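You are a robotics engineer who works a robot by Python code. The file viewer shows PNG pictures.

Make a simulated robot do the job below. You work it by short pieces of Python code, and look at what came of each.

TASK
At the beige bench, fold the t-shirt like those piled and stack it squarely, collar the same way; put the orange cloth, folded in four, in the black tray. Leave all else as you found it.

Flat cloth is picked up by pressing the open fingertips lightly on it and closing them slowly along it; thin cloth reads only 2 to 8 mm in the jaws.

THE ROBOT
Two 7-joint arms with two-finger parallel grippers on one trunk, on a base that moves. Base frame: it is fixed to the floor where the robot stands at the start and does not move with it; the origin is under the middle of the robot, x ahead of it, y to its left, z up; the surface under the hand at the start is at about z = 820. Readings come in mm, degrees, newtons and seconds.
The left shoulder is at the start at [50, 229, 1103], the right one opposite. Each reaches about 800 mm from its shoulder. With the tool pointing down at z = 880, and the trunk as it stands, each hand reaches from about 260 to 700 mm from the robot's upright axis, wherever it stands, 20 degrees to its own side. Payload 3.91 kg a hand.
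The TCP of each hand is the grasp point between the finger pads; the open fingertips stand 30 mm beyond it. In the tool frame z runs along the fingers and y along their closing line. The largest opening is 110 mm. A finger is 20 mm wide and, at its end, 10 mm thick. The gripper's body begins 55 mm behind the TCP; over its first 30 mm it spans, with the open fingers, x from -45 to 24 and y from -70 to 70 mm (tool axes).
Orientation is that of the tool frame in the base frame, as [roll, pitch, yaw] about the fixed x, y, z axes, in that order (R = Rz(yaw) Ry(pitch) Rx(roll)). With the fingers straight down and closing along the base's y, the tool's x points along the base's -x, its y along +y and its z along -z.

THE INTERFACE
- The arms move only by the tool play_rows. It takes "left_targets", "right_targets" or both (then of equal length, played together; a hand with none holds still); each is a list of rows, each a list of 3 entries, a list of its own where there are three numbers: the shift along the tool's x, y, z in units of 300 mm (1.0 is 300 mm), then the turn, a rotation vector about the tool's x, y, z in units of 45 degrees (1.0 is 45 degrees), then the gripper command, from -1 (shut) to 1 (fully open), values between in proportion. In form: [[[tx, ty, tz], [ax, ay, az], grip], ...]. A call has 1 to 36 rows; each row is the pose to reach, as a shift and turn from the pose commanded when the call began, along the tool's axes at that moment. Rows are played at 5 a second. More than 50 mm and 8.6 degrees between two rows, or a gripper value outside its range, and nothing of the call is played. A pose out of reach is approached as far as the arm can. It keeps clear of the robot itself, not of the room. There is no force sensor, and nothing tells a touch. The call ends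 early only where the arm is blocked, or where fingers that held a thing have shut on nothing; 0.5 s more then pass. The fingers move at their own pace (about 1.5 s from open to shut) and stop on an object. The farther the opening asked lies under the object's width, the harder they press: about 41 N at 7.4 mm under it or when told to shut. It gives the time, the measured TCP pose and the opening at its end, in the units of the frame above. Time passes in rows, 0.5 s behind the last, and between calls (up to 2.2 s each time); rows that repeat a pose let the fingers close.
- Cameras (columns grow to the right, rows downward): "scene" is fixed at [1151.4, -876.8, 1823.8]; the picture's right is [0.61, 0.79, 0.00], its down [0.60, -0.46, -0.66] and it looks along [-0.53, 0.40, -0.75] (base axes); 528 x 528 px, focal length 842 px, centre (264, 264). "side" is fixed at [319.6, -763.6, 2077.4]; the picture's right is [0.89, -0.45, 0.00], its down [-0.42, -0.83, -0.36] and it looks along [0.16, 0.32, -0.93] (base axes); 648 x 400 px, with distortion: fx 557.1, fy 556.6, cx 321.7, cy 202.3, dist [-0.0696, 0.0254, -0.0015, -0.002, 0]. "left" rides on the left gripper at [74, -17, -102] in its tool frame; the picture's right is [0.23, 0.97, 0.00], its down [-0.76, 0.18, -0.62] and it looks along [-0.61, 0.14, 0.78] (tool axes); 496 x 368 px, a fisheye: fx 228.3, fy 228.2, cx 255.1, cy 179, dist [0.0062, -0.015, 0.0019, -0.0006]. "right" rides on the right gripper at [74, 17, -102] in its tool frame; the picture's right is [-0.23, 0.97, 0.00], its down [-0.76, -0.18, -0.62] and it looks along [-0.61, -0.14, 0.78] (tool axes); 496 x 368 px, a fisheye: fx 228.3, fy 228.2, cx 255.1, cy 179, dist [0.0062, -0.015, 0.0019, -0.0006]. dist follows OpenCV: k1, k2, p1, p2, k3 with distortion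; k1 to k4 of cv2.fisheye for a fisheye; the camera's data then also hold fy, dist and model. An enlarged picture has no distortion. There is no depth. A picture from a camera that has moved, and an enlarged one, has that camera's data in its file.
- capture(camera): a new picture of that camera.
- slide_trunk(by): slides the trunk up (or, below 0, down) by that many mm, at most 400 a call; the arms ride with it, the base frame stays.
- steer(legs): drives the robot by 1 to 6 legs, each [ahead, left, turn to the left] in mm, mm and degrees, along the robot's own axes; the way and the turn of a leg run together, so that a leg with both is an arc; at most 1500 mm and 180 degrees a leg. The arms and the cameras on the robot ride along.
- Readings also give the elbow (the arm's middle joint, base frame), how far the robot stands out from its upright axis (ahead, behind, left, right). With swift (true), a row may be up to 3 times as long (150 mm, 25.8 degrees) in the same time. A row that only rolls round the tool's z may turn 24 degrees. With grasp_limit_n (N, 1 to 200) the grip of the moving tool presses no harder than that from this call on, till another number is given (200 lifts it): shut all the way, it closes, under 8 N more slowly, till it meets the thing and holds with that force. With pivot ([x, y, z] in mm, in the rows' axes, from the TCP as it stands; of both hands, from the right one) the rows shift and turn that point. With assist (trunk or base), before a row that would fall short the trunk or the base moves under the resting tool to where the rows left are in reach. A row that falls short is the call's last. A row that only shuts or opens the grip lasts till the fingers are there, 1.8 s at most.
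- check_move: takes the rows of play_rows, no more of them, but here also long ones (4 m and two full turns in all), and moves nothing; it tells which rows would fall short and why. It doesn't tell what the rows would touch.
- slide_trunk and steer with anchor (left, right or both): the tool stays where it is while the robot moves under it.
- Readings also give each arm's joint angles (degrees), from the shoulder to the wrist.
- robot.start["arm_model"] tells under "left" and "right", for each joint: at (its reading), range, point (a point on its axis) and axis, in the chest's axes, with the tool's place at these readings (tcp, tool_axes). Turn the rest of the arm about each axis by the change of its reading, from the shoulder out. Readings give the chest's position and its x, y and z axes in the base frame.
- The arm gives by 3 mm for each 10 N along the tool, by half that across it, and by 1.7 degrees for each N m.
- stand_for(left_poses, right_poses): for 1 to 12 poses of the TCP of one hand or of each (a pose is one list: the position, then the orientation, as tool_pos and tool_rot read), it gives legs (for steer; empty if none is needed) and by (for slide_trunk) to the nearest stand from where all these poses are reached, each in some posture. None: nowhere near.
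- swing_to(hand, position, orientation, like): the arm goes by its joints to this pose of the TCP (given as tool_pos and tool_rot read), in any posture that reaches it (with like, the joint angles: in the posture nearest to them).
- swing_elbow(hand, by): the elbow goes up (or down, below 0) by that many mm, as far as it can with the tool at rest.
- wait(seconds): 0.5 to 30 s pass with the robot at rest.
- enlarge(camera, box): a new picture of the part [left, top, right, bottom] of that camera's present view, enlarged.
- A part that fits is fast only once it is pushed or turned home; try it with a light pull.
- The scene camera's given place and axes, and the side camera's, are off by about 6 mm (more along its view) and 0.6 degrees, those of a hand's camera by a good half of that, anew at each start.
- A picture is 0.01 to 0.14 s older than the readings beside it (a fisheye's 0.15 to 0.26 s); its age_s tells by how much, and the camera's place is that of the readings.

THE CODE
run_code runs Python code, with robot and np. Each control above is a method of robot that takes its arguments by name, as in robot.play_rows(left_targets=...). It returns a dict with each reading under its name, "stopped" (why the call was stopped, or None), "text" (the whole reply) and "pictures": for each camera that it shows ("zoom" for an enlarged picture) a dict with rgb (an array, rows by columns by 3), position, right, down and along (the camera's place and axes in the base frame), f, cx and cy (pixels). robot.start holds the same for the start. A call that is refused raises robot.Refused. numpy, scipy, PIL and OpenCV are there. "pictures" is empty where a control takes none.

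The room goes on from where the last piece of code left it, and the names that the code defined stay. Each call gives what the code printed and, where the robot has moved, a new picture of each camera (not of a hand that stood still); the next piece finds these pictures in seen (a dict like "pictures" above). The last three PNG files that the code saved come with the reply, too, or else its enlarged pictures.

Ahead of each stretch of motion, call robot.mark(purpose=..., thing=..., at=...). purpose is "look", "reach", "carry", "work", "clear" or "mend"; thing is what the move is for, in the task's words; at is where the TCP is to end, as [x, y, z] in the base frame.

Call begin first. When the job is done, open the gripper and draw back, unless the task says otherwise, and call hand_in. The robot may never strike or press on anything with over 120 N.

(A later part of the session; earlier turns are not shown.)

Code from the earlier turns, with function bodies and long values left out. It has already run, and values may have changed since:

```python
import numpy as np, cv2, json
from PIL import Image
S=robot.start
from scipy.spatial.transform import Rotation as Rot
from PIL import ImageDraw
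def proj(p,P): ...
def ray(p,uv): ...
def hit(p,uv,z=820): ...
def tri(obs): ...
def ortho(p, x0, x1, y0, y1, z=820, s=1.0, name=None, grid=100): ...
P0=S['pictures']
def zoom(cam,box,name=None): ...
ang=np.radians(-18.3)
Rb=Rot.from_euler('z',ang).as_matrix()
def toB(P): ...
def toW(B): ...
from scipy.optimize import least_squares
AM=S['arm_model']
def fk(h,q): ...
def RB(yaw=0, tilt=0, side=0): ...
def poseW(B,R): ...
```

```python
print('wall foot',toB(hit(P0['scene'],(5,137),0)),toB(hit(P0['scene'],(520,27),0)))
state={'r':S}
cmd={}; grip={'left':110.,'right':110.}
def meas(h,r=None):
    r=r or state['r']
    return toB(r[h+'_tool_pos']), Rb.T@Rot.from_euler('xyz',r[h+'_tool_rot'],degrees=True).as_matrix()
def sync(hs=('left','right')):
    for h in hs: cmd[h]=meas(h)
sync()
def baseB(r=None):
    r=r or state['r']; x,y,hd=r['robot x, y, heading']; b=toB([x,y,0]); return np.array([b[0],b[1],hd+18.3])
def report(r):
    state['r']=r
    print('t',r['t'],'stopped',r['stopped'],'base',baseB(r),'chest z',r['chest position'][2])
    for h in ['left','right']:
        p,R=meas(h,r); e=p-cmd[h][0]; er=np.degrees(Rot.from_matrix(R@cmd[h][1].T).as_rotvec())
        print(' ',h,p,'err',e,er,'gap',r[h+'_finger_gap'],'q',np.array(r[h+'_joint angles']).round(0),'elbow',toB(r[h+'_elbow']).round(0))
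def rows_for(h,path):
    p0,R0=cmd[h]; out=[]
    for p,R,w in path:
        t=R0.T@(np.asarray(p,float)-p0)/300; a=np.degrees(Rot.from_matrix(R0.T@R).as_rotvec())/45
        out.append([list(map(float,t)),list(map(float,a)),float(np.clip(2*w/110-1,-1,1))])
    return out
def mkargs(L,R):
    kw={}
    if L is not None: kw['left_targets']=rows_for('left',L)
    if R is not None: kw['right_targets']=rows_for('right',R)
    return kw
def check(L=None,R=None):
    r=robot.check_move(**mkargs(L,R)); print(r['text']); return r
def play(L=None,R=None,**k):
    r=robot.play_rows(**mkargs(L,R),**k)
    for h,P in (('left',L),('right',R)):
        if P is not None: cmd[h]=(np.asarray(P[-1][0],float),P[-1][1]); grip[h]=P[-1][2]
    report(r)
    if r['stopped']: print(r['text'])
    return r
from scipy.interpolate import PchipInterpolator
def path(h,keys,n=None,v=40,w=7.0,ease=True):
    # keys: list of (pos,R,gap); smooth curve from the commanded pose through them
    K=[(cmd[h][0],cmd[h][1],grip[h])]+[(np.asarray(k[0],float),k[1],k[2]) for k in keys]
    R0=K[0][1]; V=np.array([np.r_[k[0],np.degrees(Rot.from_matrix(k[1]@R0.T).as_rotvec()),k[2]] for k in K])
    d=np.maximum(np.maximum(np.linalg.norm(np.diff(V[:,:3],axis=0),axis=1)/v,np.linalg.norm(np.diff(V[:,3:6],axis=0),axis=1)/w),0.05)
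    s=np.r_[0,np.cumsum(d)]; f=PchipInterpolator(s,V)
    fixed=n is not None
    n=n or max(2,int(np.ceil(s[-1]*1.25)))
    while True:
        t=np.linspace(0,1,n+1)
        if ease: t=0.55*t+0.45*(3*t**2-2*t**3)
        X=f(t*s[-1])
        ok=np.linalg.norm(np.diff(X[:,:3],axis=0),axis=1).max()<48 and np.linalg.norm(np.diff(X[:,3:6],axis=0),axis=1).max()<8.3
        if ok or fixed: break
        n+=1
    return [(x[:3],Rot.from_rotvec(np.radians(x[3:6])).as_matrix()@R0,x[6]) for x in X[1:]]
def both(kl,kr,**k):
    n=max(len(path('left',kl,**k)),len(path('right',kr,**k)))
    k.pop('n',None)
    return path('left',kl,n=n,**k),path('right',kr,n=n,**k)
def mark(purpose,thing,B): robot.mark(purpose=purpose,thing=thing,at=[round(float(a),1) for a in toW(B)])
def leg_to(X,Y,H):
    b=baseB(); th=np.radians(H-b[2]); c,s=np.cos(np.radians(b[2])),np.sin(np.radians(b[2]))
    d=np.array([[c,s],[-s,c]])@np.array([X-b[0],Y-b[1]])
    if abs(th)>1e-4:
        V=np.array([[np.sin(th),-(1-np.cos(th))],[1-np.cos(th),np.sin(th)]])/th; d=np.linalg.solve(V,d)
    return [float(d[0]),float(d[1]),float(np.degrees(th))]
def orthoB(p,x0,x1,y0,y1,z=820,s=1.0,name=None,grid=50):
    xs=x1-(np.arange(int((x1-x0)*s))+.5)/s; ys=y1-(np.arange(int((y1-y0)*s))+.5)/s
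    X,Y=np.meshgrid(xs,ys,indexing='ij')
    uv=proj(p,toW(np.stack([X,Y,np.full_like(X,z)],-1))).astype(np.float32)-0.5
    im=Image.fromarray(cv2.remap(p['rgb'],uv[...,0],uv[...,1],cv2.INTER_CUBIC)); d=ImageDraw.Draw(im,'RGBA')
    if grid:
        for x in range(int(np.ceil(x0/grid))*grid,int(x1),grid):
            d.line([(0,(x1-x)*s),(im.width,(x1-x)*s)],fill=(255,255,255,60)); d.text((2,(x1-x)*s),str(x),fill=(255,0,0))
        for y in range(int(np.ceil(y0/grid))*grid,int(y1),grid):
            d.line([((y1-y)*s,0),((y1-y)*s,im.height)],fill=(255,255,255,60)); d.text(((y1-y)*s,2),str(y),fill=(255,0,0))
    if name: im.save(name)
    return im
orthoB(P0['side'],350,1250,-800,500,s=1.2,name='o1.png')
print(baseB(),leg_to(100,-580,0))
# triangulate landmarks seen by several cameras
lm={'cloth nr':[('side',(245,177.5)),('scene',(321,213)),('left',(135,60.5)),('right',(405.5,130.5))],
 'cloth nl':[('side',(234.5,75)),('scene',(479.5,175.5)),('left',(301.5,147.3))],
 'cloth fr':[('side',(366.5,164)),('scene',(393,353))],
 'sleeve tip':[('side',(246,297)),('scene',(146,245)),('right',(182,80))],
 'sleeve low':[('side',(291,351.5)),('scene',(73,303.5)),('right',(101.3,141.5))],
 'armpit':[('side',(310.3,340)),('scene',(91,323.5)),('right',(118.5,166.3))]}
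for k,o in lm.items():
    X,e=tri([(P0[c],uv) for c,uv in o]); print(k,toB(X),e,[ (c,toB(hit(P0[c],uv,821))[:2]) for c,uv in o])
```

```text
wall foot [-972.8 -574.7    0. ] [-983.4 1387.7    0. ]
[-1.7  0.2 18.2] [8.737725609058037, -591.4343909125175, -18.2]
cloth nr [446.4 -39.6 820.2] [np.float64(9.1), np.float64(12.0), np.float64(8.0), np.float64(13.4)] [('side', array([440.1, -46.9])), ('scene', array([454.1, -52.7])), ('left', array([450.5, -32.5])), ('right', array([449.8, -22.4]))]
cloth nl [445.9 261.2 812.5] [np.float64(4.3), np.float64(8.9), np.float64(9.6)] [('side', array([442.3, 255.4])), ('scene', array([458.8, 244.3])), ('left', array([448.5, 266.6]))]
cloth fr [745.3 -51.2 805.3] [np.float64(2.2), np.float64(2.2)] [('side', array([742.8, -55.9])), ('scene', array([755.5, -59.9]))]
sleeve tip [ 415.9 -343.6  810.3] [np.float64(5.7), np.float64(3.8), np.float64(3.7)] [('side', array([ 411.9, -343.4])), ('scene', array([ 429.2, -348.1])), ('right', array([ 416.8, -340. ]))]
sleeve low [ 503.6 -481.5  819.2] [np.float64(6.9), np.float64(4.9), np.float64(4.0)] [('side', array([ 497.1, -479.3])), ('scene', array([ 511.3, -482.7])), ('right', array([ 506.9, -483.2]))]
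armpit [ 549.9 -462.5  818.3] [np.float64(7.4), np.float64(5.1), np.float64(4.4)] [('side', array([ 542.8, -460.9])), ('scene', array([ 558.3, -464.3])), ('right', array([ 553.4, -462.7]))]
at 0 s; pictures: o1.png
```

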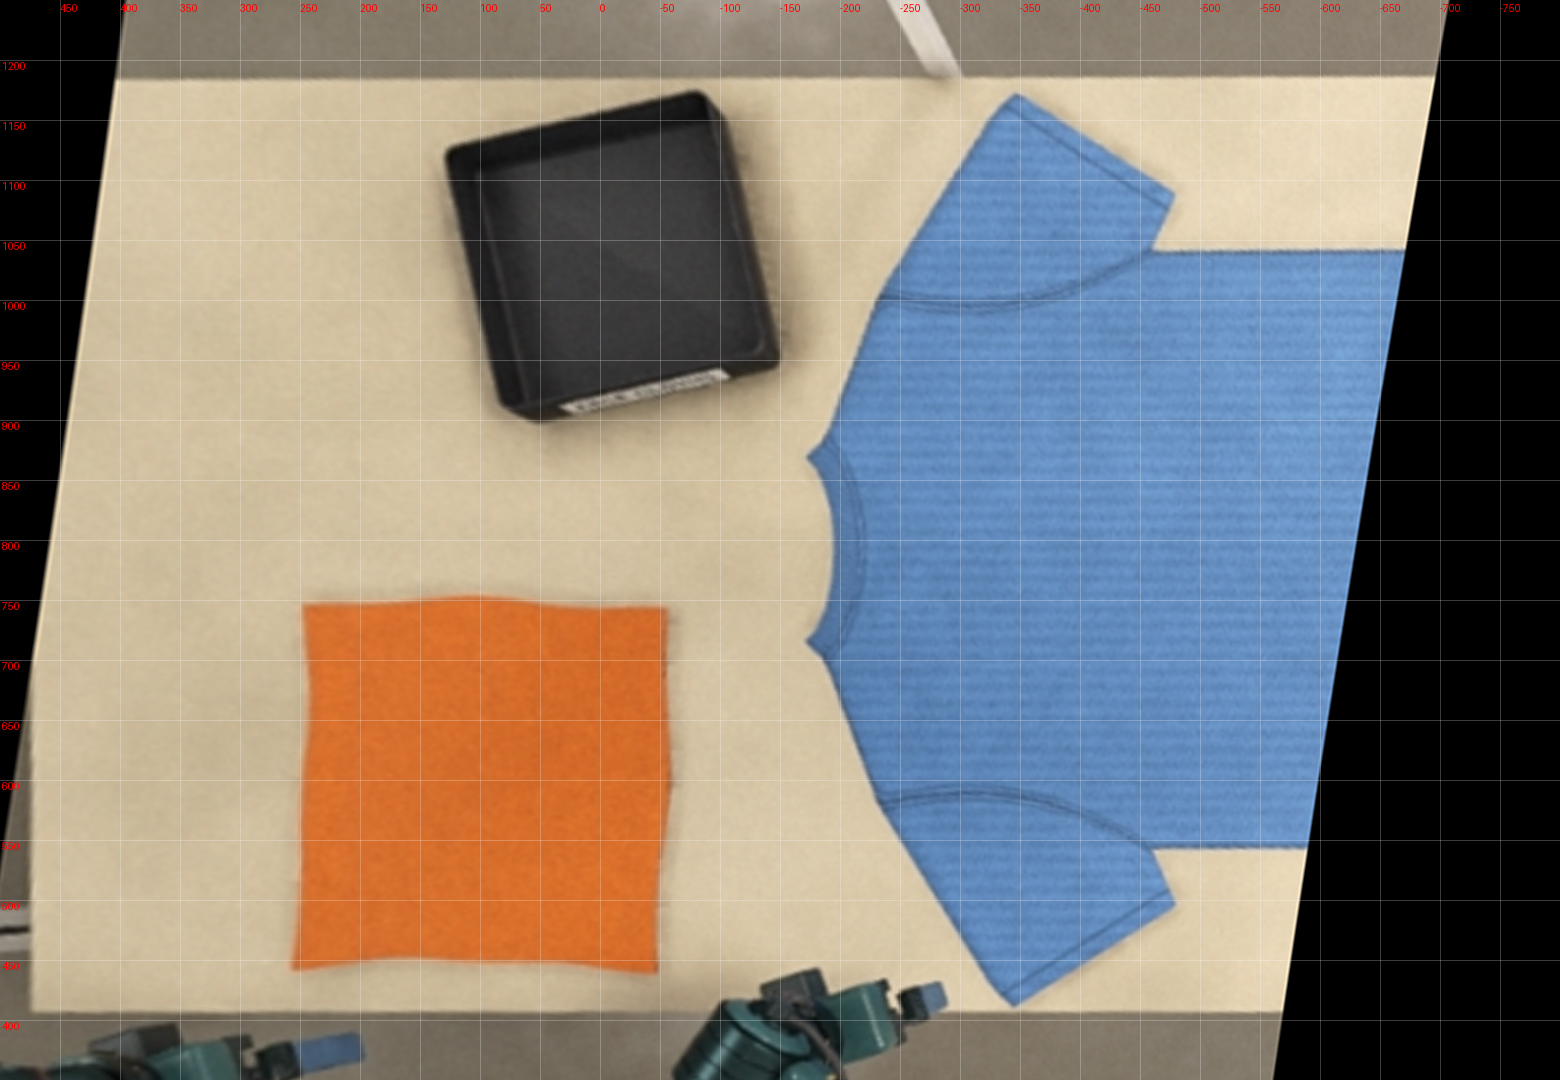

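```python
mark('reach','t-shirt',[520,-570,1043])
r=robot.steer(legs=[leg_to(100,-580,0)])
state['r']=r; sync(); report(r)
```

```text
t 5.7 stopped None base [ 105.7 -575.3    0.3] chest z 1103.4
  left [ 520.9 -564.  1042.5] err [0. 0. 0.] [0. 0. 0.] gap 110.0 q [ 101.   16.  -80.   94.  -78.  102. -100.] elbow [ 449. -280. 1165.]
  right [ 428.3 -948.3  987.3] err [0. 0. 0.] [0. 0. 0.] gap 110.0 q [  3. 103.   5. 125. 105. -89.  36.] elbow [  172. -1109.  1174.]
at 6 s; pictures: scene, right, left, side
```

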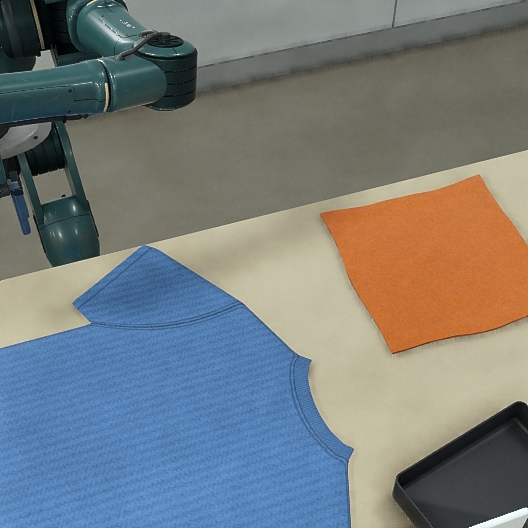

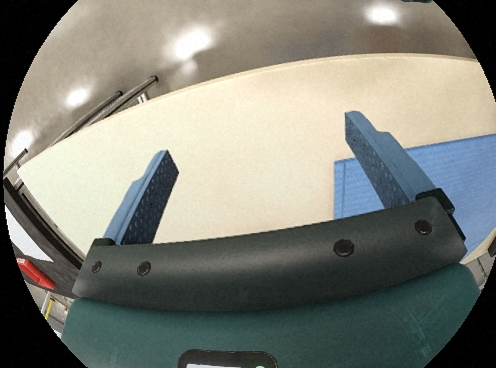

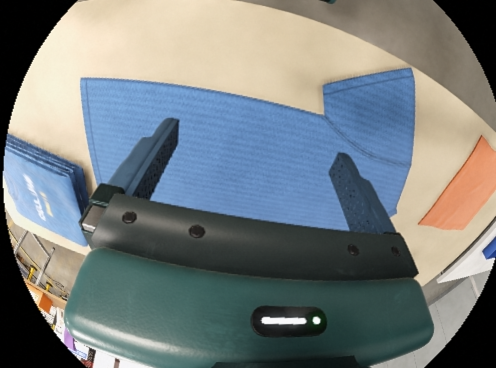

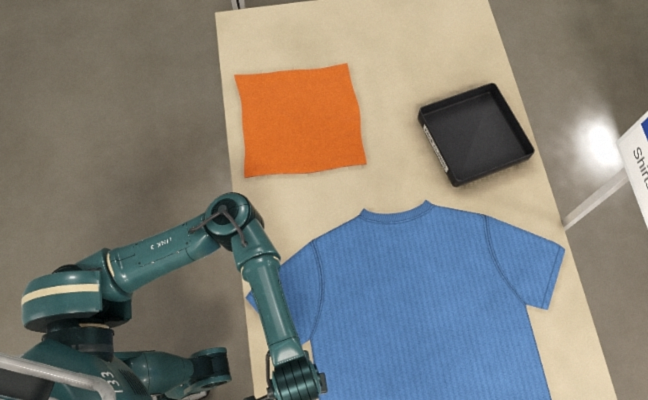

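```python
P1=dict(seen)
zl1=zoom('left',[14,135,100,250],'z1.png'); print({k:v for k,v in zl1.items() if k!='rgb'})
orthoB(P1['left'],350,1250,-1400,0,s=1.0,name='o1.png')
orthoB(P1['right'],350,1250,-1600,-300,s=1.0,name='o2.png')
```

```text
{'position': array([ 243. , -693.7, 1144.7]), 'right': array([ 0.1,  1. , -0. ]), 'down': array([ 0.8, -0.1,  0.6]), 'along': array([ 0.6, -0. , -0.8]), 'f': 430.6, 'cx': 844.4, 'cy': 197.0, 'age_s': 0.199}
at 6 s; pictures: z1.png, o1.png, o2.png
```

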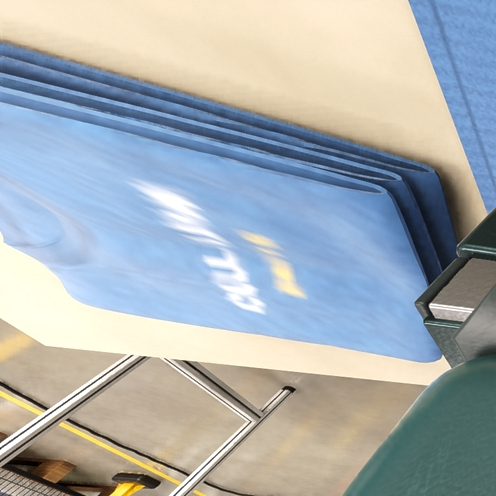

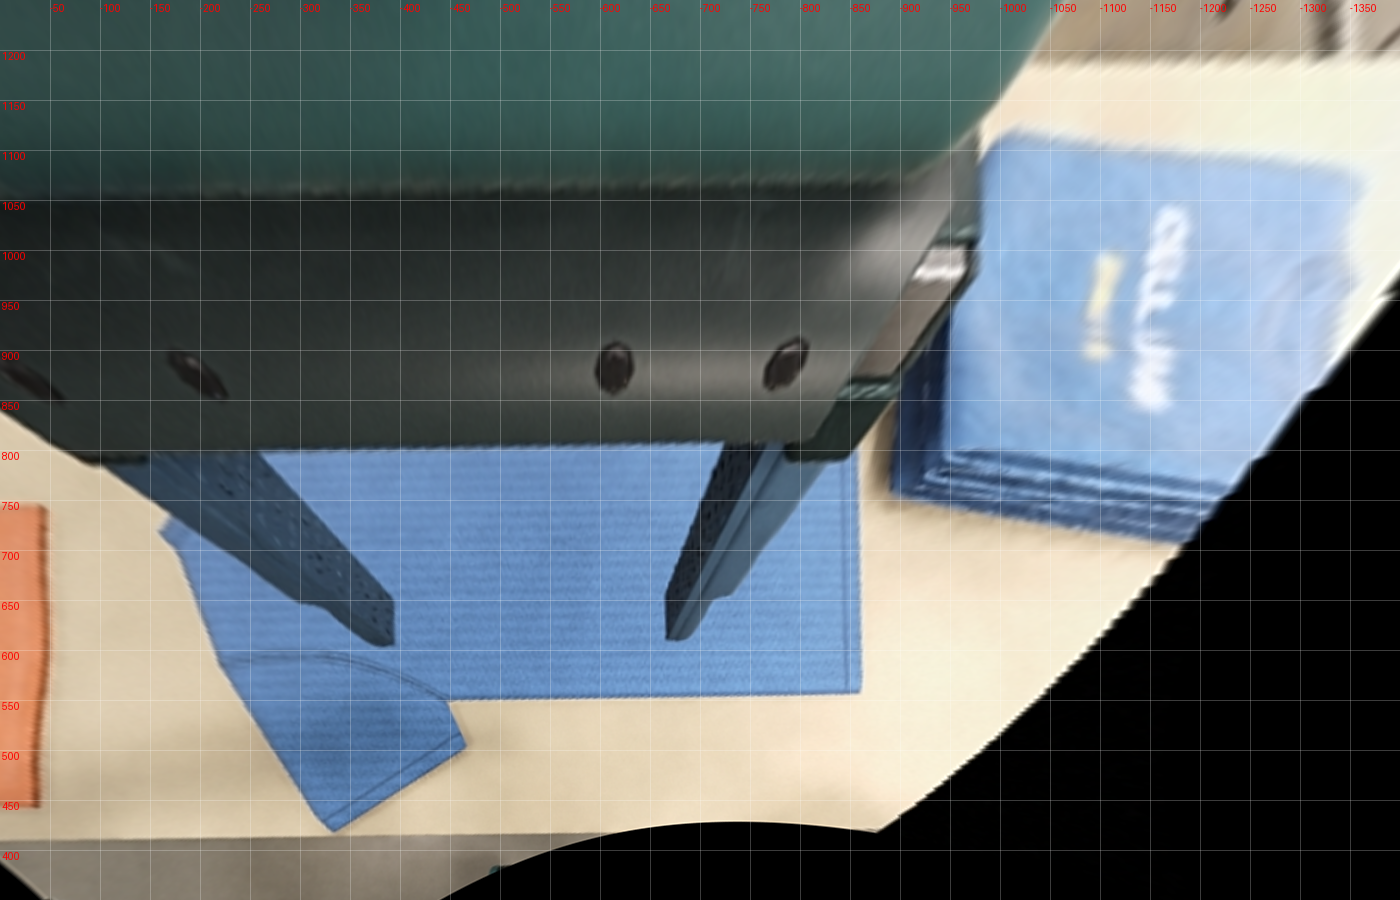

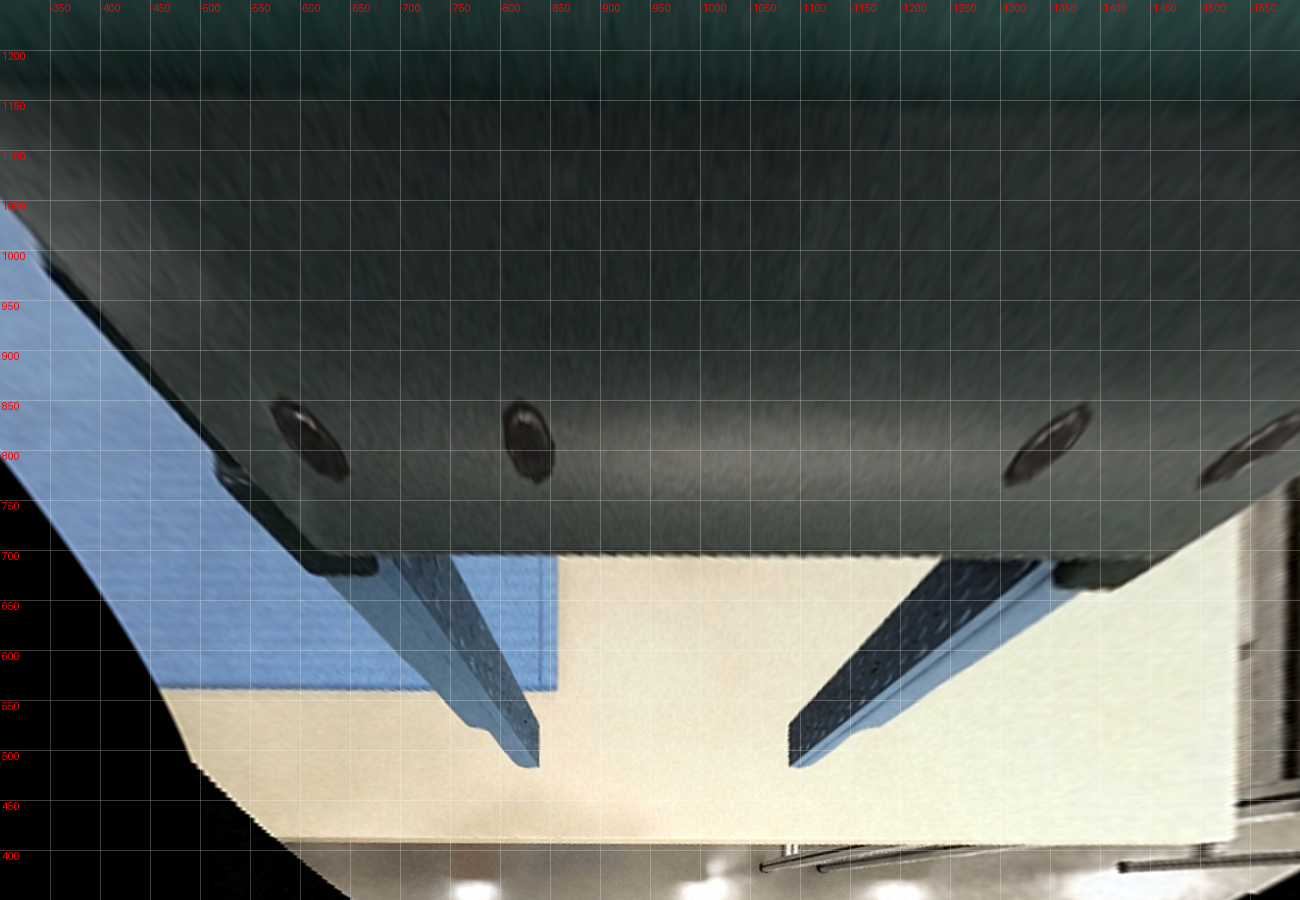

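```python
def crops(items,name,half=14,sc=9,cols=8):
    T=[]
    for lab,p,uv in items:
        M=np.array([[sc,0,-(uv[0]-half)*sc+ (sc-1)/2],[0,sc,-(uv[1]-half)*sc+(sc-1)/2]],float)
        im=Image.fromarray(cv2.warpAffine(p['rgb'],M,(2*half*sc,2*half*sc),flags=cv2.INTER_CUBIC)); d=ImageDraw.Draw(im)
        c=half*sc; d.line([(c-8,c),(c+8,c)],fill=(255,0,0)); d.line([(c,c-8),(c,c+8)],fill=(255,0,0)); d.text((2,2),lab,fill=(0,0,0)); T.append(im)
    w=2*half*sc; out=Image.new('RGB',(w*cols,w*((len(T)+cols-1)//cols)))
    for i,t in enumerate(T): out.paste(t,((i%cols)*w,(i//cols)*w))
    out.save(name)
def refine(p,uv,win=4):
    g=p['rgb'].astype(np.float32); f=(g[...,0]-g[...,2])/(g.sum(-1)+30)*255
    c=cv2.cornerSubPix(f.astype(np.float32),np.array([[[uv[0]-.5,uv[1]-.5]]],np.float32),(win,win),(-1,-1),(3,50,0.001))
    return c[0,0]+.5
PIC={'side':P0['side'],'scene':P0['scene'],'l0':P0['left'],'r0':P0['right'],'l1':P1['left'],'r1':P1['right']}
obs={'cnr':{'side':(245,177.5),'scene':(321,213),'l0':(135,60.5),'r0':(405.5,130.5),'l1':(482,136)},
'cnl':{'side':(234.5,75),'scene':(479.5,175.5),'l0':(301.5,147.3),'r0':(494.5,158)},
'cfr':{'side':(366.5,164),'scene':(393,353),'l1':(418,224)},
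'cfl':{'side':(347.5,63.5)},
'stip':{'side':(246,297),'scene':(146,245),'r0':(182,80),'l1':(411.5,68)},
'slow':{'side':(291,351.5),'scene':(73,303.5),'r0':(101.3,141.5),'l1':(323,85)},
'pit':{'side':(310.3,340),'scene':(91,323.5),'r0':(118.5,166.3),'l1':(324,115)},
'hem':{'l1':(80,78),'r1':(334.5,161.5)},
'coln':{'side':(363.5,208),'scene':(311.5,360),'l0':(64,159),'l1':(397,213)},
'colf':{'side':(426,200),'scene':(354,449),'l0':(65.5,201)},
'ftip':{'side':(565,249),'l0':(41,229)},
'flow':{'side':(548,309.5),'l0':(14,203)},
}
items=[]
for k,o in obs.items():
    for c in o:
        o[c]=tuple(refine(PIC[c],o[c])); items.append((k+' '+c,PIC[c],o[c]))
crops(items,'c1.png',half=11,sc=9)
```

```text
at 6 s; pictures: c1.png
```

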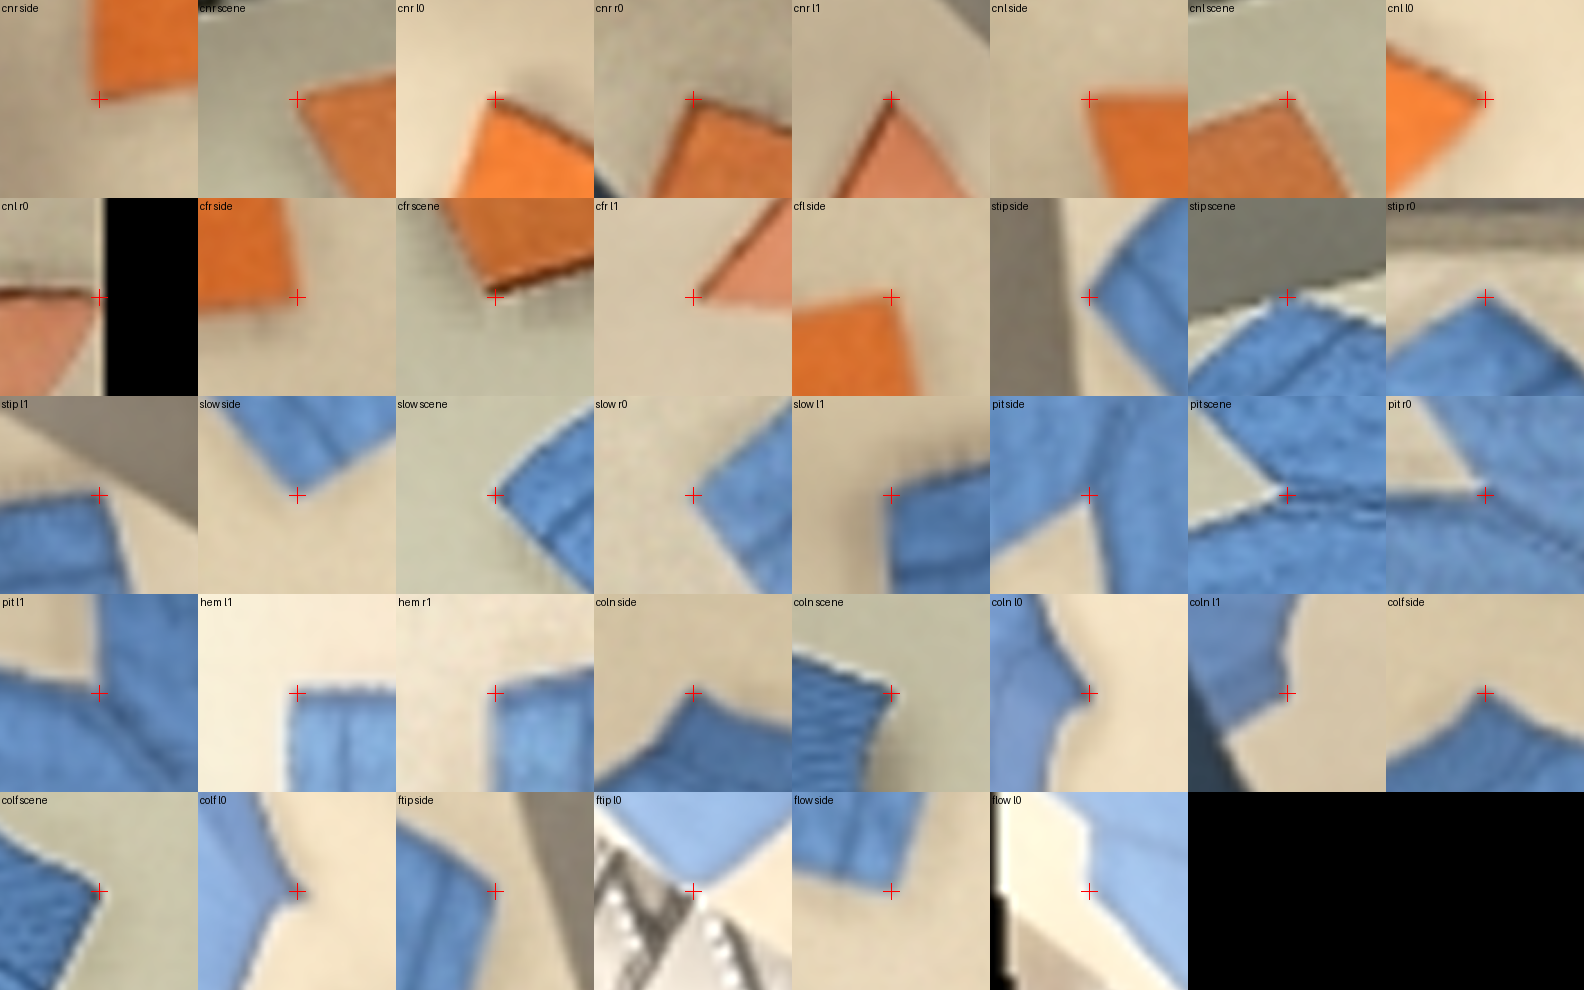

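```python
def adj(p,d):
    # d: shift (camera axes, mm) and turn (camera axes, degrees)
    A=np.stack([p['right'],p['down'],p['along']],1); U,_,Vt=np.linalg.svd(A); A=U@Vt
    A2=A@Rot.from_rotvec(np.radians(d[3:6])).as_matrix()
    q=dict(p); q['position']=p['position']+A@d[:3]; q['right'],q['down'],q['along']=A2.T; return q
camof=lambda c:{'l':'left','r':'right'}[c[0]] if c[0] in 'lr' else c
CN=['side','scene','left','right']
def bundle(obs,PIC,zoff={},verbose=True):
    names=list(obs); hp=[c for c in PIC if c[0] in 'lr']
    x0=np.r_[np.zeros(24),820,np.zeros(3*len(hp)),np.concatenate([toB(hit(PIC[list(obs[k])[0]],list(obs[k].values())[0]))[:2] for k in names])]
    def un(x):
        D={c:x[6*i:6*i+6] for i,c in enumerate(CN)}; z=x[24]; E={c:x[25+3*i:28+3*i] for i,c in enumerate(hp)}
        o=25+3*len(hp); Lm={k:np.r_[x[o+2*i:o+2+2*i],z+zoff.get(k,2)] for i,k in enumerate(names)}
        return D,z,E,Lm
    def res(x):
        D,z,E,Lm=un(x); r=[]
        Q={}
        for c in PIC:
            Q[c]=adj(PIC[c],D[camof(c)])
            if c in E: Q[c]['position']=Q[c]['position']+E[c]
        for k in names:
            for c,uv in obs[k].items(): r+=list((proj(Q[c],toW(Lm[k]))-np.array(uv))/0.5)
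        for c in CN:
            s=1 if c in('side','scene') else .6
            r+=list(D[c][:3]/(np.array([3.5,3.5,6])*s))+list(D[c][3:]/(0.4*s))
        for c in E: r+=list(E[c]/1.8)
        r.append((z-820)/6)
        return np.array(r)
    s=least_squares(res,x0,loss='soft_l1'); D,z,E,Lm=un(s.x)
    cov=np.linalg.inv(s.jac.T@s.jac)
    if verbose:
        print('z',z,'+-',np.sqrt(cov[24,24]),'cost',s.cost)
        for c in D: print(c,np.round(D[c],2).tolist())
        print(E)
        for k in Lm: print(k,Lm[k])
        print(s.fun[:-(25+3*len(hp))].round(1))
    return D,z,Lm
CAL,ZT,LM=bundle(obs,PIC,{'cnr':3,'cnl':3,'cfr':3,'cfl':3})
```

```text
z 820.8201783961313 +- 3.571924167730332 cost 20.834615126963957
side [0.42, -2.46, 4.61, 0.4, 0.29, -0.23]
scene [0.38, -2.29, -0.03, 0.31, 0.55, 0.04]
left [-1.69, 0.98, -4.66, -0.2, -0.33, 0.56]
right [0.4, -1.57, 15.41, 0.08, -0.06, -0.36]
{'l0': array([-0.6, -0.1,  1.1]), 'r0': array([-0.1,  0.5, -1.6]), 'l1': array([ 0.6, -1.3,  0. ]), 'r1': array([-0.1, -0.1, -0.1])}
cnr [448.8 -37.7 823.8]
cnl [450.7 265.1 823.8]
cfr [753.  -45.4 823.8]
cfl [753.  258.1 823.8]
stip [ 421.2 -334.9  822.8]
slow [ 505.4 -468.7  822.8]
pit [ 551.4 -449.2  822.8]
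hem [ 554.6 -863.3  822.8]
coln [ 723.6 -161.8  822.8]
colf [ 876.9 -162.2  822.8]
ftip [1181.2 -334.2  822.8]
flow [1097.3 -466.2  822.8]
[-0.2 -0.2 -0.3 -0.3 -0.4  0.   0.4  0.2 -0.2  0.2  0.   0.   0.2  0.5  0.4 -0.1 -1.  -0.6  1.7  1.2  0.2 -0.8  0.7  0.4 -0.   0.  -0.1 -0.4  0.7  0.2 -0.5
 -0.2 -0.3 -0.1 -0.2 -0.2  0.1  0.7  0.4 -0.5 -0.4 -0.2 -0.1 -0.1 -0.8 -0.4  0.3  0.6  0.2  0.1  0.   0.  -0.  -0.  -0.1  0.3  0.1 -0.2 -0.1  0.3 -0.1 -0.
 -0.7  0.7 -0.2  0.2  1.8  0.9  0.1 -0.5 -1.  -0.3  0.4 -0.6 -0.6 -2.3]
at 6 s; pictures: none, as the robot has not moved
```

```python
Rt=lambda r,h:Rot.from_euler('xyz',r[h+'_tool_rot'],degrees=True).as_matrix()
def toolpt(r,h,t): return np.array(r[h+'_tool_pos'])+Rt(r,h)@np.array(t,float)
items=[]
for h,c in(('left','l0'),('right','r0')):
    Q=adj(PIC[c],CAL[h])
    for t in [(10,-55,30),(-10,-55,30),(10,55,30),(-10,55,30)]:
        uv=proj(Q,toolpt(S,h,t)); print(h,t,uv); items.append((h+str(t),PIC[c],uv))
crops(items,'c1.png',half=16,sc=12,cols=4)
```

```text
left (10, -55, 30) [181.1 115.9]
left (-10, -55, 30) [179.6 141.7]
left (10, 55, 30) [336.9 147.2]
left (-10, 55, 30) [326.5 169. ]
right (10, -55, 30) [166.9 148.3]
right (-10, -55, 30) [179.  172.9]
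right (10, 55, 30) [344.5 112.8]
right (-10, 55, 30) [345.2 142.2]
at 6 s; pictures: c1.png
```

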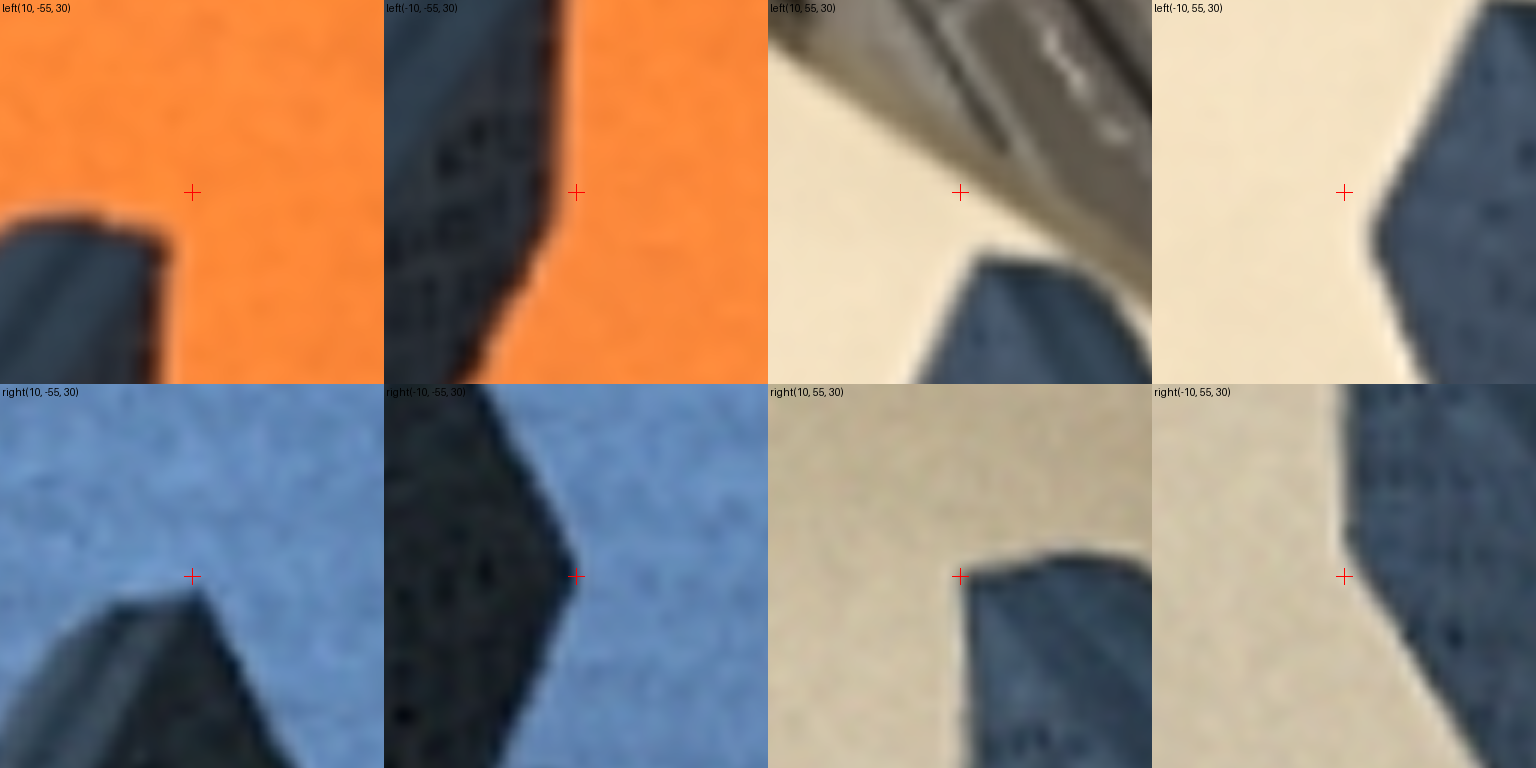

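```python
FO={'left':[(179.2,119.9),(177.8,143.7),(338.6,152.5),(328.7,173)],'right':[(167.6,149.3),(179,172.3),(344.7,112.5),(345.2,139.4)]}
def bundle(obs,PIC,zoff={},verbose=True,z0=820,zs=6):
    names=list(obs); hp=[c for c in PIC if c[0] in 'lr']
    x0=np.r_[np.zeros(24),820,np.zeros(6*len(hp)),np.concatenate([toB(hit(PIC[list(obs[k])[0]],list(obs[k].values())[0]))[:2] for k in names]),9.5]
    def un(x):
        D={c:x[6*i:6*i+6] for i,c in enumerate(CN)}; z=x[24]; E={c:x[25+6*i:31+6*i] for i,c in enumerate(hp)}
        o=25+6*len(hp); Lm={k:np.r_[x[o+2*i:o+2+2*i],z+zoff.get(k,2)] for i,k in enumerate(names)}
        return D,z,E,Lm
    def res(x):
        D,z,E,Lm=un(x); r=[]
        Q={c:adj(PIC[c],D[camof(c)]+E.get(c,0)) for c in PIC}
        for k in names:
            for c,uv in obs[k].items(): r+=list((proj(Q[c],toW(Lm[k]))-np.array(uv))/0.5)
        w=x[-1]
        for h in FO:
            q=adj(P0[h],D[h])
            for t,uv in zip([(w,-55,30),(-w,-55,30),(w,55,30),(-w,55,30)],FO[h]): r+=list((proj(q,toolpt(S,h,t))-np.array(uv))/0.7)
        for c in CN:
            r+=list(D[c][:3]/(np.array([3.5,3.5,6]) if c in('side','scene') else np.array([3,3,10])))+list(D[c][3:]/0.4)
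        for c in E: r+=list(E[c][:3]/2.0)+list(E[c][3:]/0.2)
        r.append((z-z0)/zs)
        return np.array(r)
    s=least_squares(res,x0,loss='soft_l1'); D,z,E,Lm=un(s.x)
    cov=np.linalg.inv(s.jac.T@s.jac)
    if verbose:
        print('z',z,'+-',np.sqrt(cov[24,24]),'cost',s.cost,'w',s.x[-1])
        for c in D: print(c,np.round(D[c],2).tolist())
        print(E)
        for k in Lm: print(k,Lm[k])
        print(s.fun[:-(25+6*len(hp))].round(1))
    return D,z,Lm
CAL,ZT,LM=bundle(obs,PIC,{'cnr':3,'cnl':3,'cfr':3,'cfl':3})
def cal(p,c): return adj(p,CAL[c])
zl2=zoom('left',[8,128,100,255])
zl3=zoom('left',[6,130,60,200])
print({k:v for k,v in zl2.items() if k!='rgb'})
for z,n in((zl2,'z1.png'),(zl3,'z2.png')):
    Image.fromarray(z['rgb']).resize((992,992),Image.LANCZOS).save(n)
orthoB(cal(zl2,'left'),650,1150,-1400,-800,z=855,s=2,name='o1.png')
```

```text
z 817.9114609182617 +- 1.9098397653239791 cost 19.650369921063504 w 9.178622813999004
side [0.53, -2.17, 6.37, 0.35, 0.29, -0.28]
scene [0.61, -1.81, 1.1, 0.24, 0.51, -0.01]
left [-1.94, -2.17, -0.85, -0.19, -0.27, 0.39]
right [0.35, -0.38, 15.8, 0.41, -0.13, -0.09]
{'l0': array([-0. ,  1. , -2.5, -0. , -0.1,  0.1]), 'r0': array([ 0.3, -2. ,  3.2,  0.1,  0. , -0.3]), 'l1': array([-1.8,  1.3, -0.4, -0.1, -0. ,  0.1]), 'r1': array([-0.2, -0.6,  0. ,  0. , -0. , -0. ])}
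cnr [448.9 -38.4 820.9]
cnl [450.6 264.3 820.9]
cfr [753.  -45.7 820.9]
cfl [752.9 257.6 820.9]
stip [ 421.5 -335.8  819.9]
slow [ 505.8 -469.6  819.9]
pit [ 551.7 -450.   819.9]
hem [ 555.6 -863.   819.9]
coln [ 723.7 -162.3  819.9]
colf [ 877.1 -162.4  819.9]
ftip [1182.  -334.5  819.9]
flow [1098.2 -466.6  819.9]
[-0.2 -0.2 -0.1 -0.4 -0.5 -0.   0.2  0.1 -0.   0.5  0.1  0.   0.   0.5  0.4  0.  -0.8 -0.5  1.6  1.1  0.2 -0.8  0.5  0.4  0.  -0.   0.  -0.3  0.7  0.2 -0.6
 -0.1  0.  -0.1 -0.1 -0.2  0.2  0.7  0.6 -0.5 -0.5 -0.3 -0.1 -0.1 -0.7 -0.4  0.4  0.6  0.1  0.   0.   0.1 -0.  -0.1 -0.2  0.2  0.2 -0.2 -0.1  0.3 -0.2 -0.
 -0.9  0.6 -0.2  0.3  1.9  1.   0.1 -0.4 -0.9 -0.2  0.4 -0.6 -0.5 -2.3  0.1  0.1  0.3  0.6 -0.1 -0.4 -0.2 -0.8 -0.1 -0.2 -0.4 -0.8 -0.   0.4  0.4  0.7]
{'position': array([ 243. , -693.7, 1144.7]), 'right': array([ 0.1,  1. , -0. ]), 'down': array([ 0.8, -0.1,  0.6]), 'along': array([ 0.6, -0. , -0.8]), 'f': 115.7, 'cx': 247.8, 'cy': 247.8, 'age_s': 0.199}
at 6 s; pictures: z1.png, z2.png, o1.png
```

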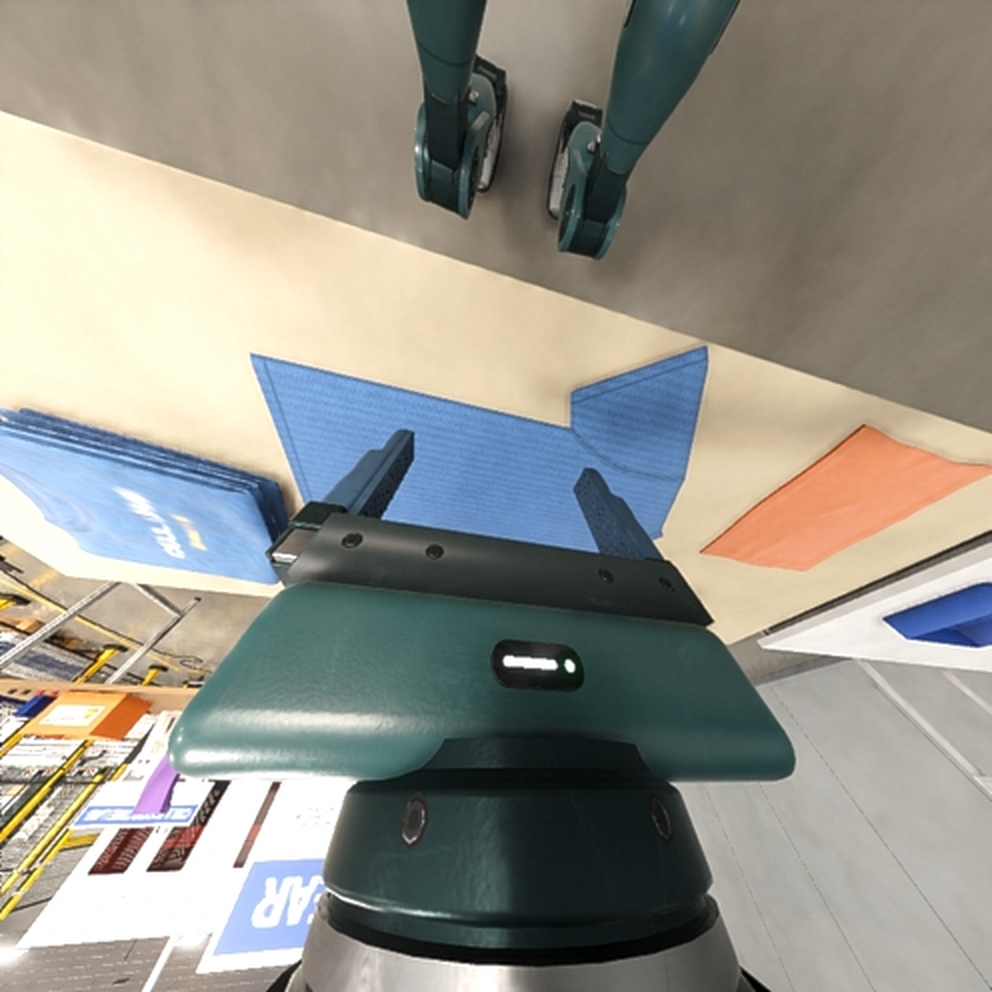

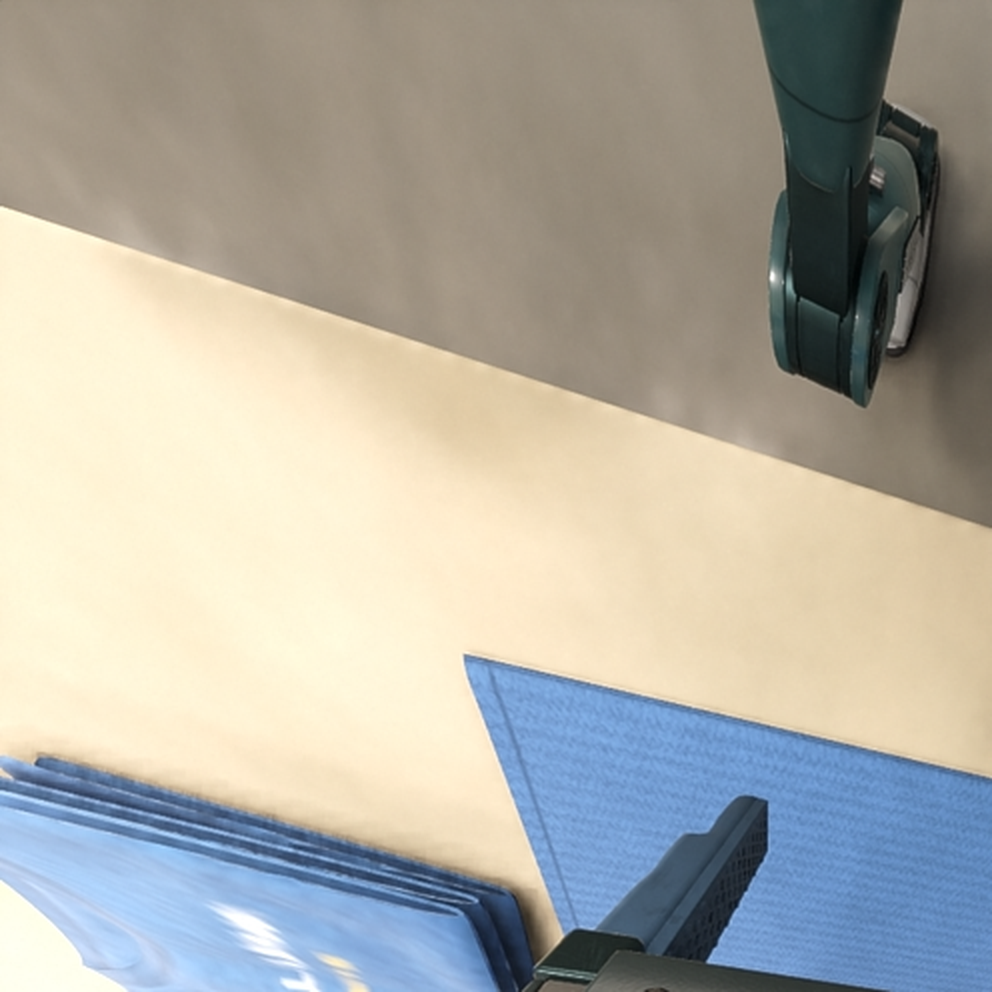

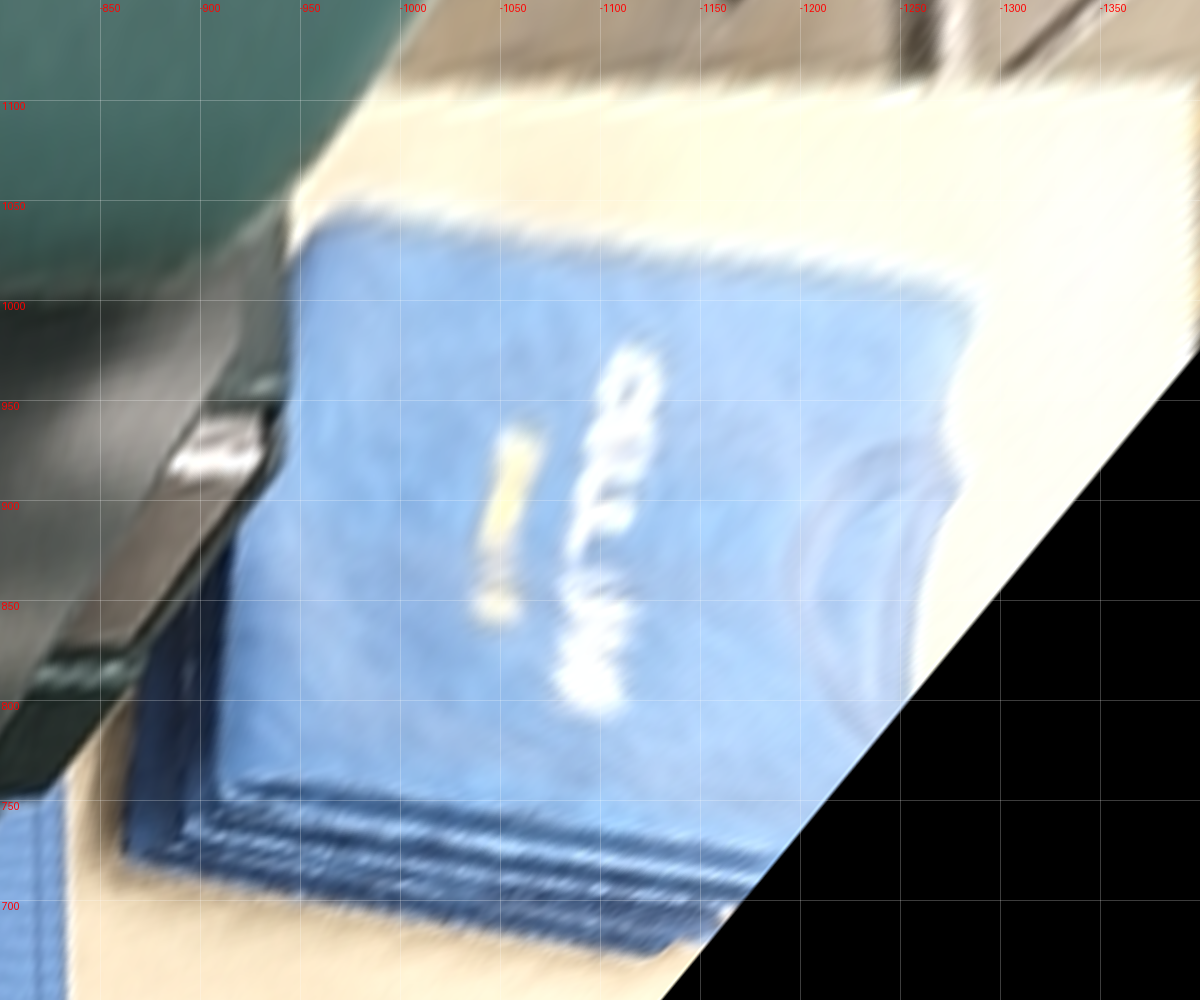

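```python
a=zoom('scene',[60,235,190,345]); b=zoom('scene',[315,170,528,360]); c=zoom('right',[315,140,375,200]); d=zoom('left',[310,55,425,150])
W=Image.new('RGB',(1600,1600))
for i,p in enumerate([a,b,c,d]): W.paste(Image.fromarray(p['rgb']).resize((800,800),Image.LANCZOS),((i%2)*800,(i//2)*800))
W.save('z1.png')
```

```text
at 6 s; pictures: z1.png
```

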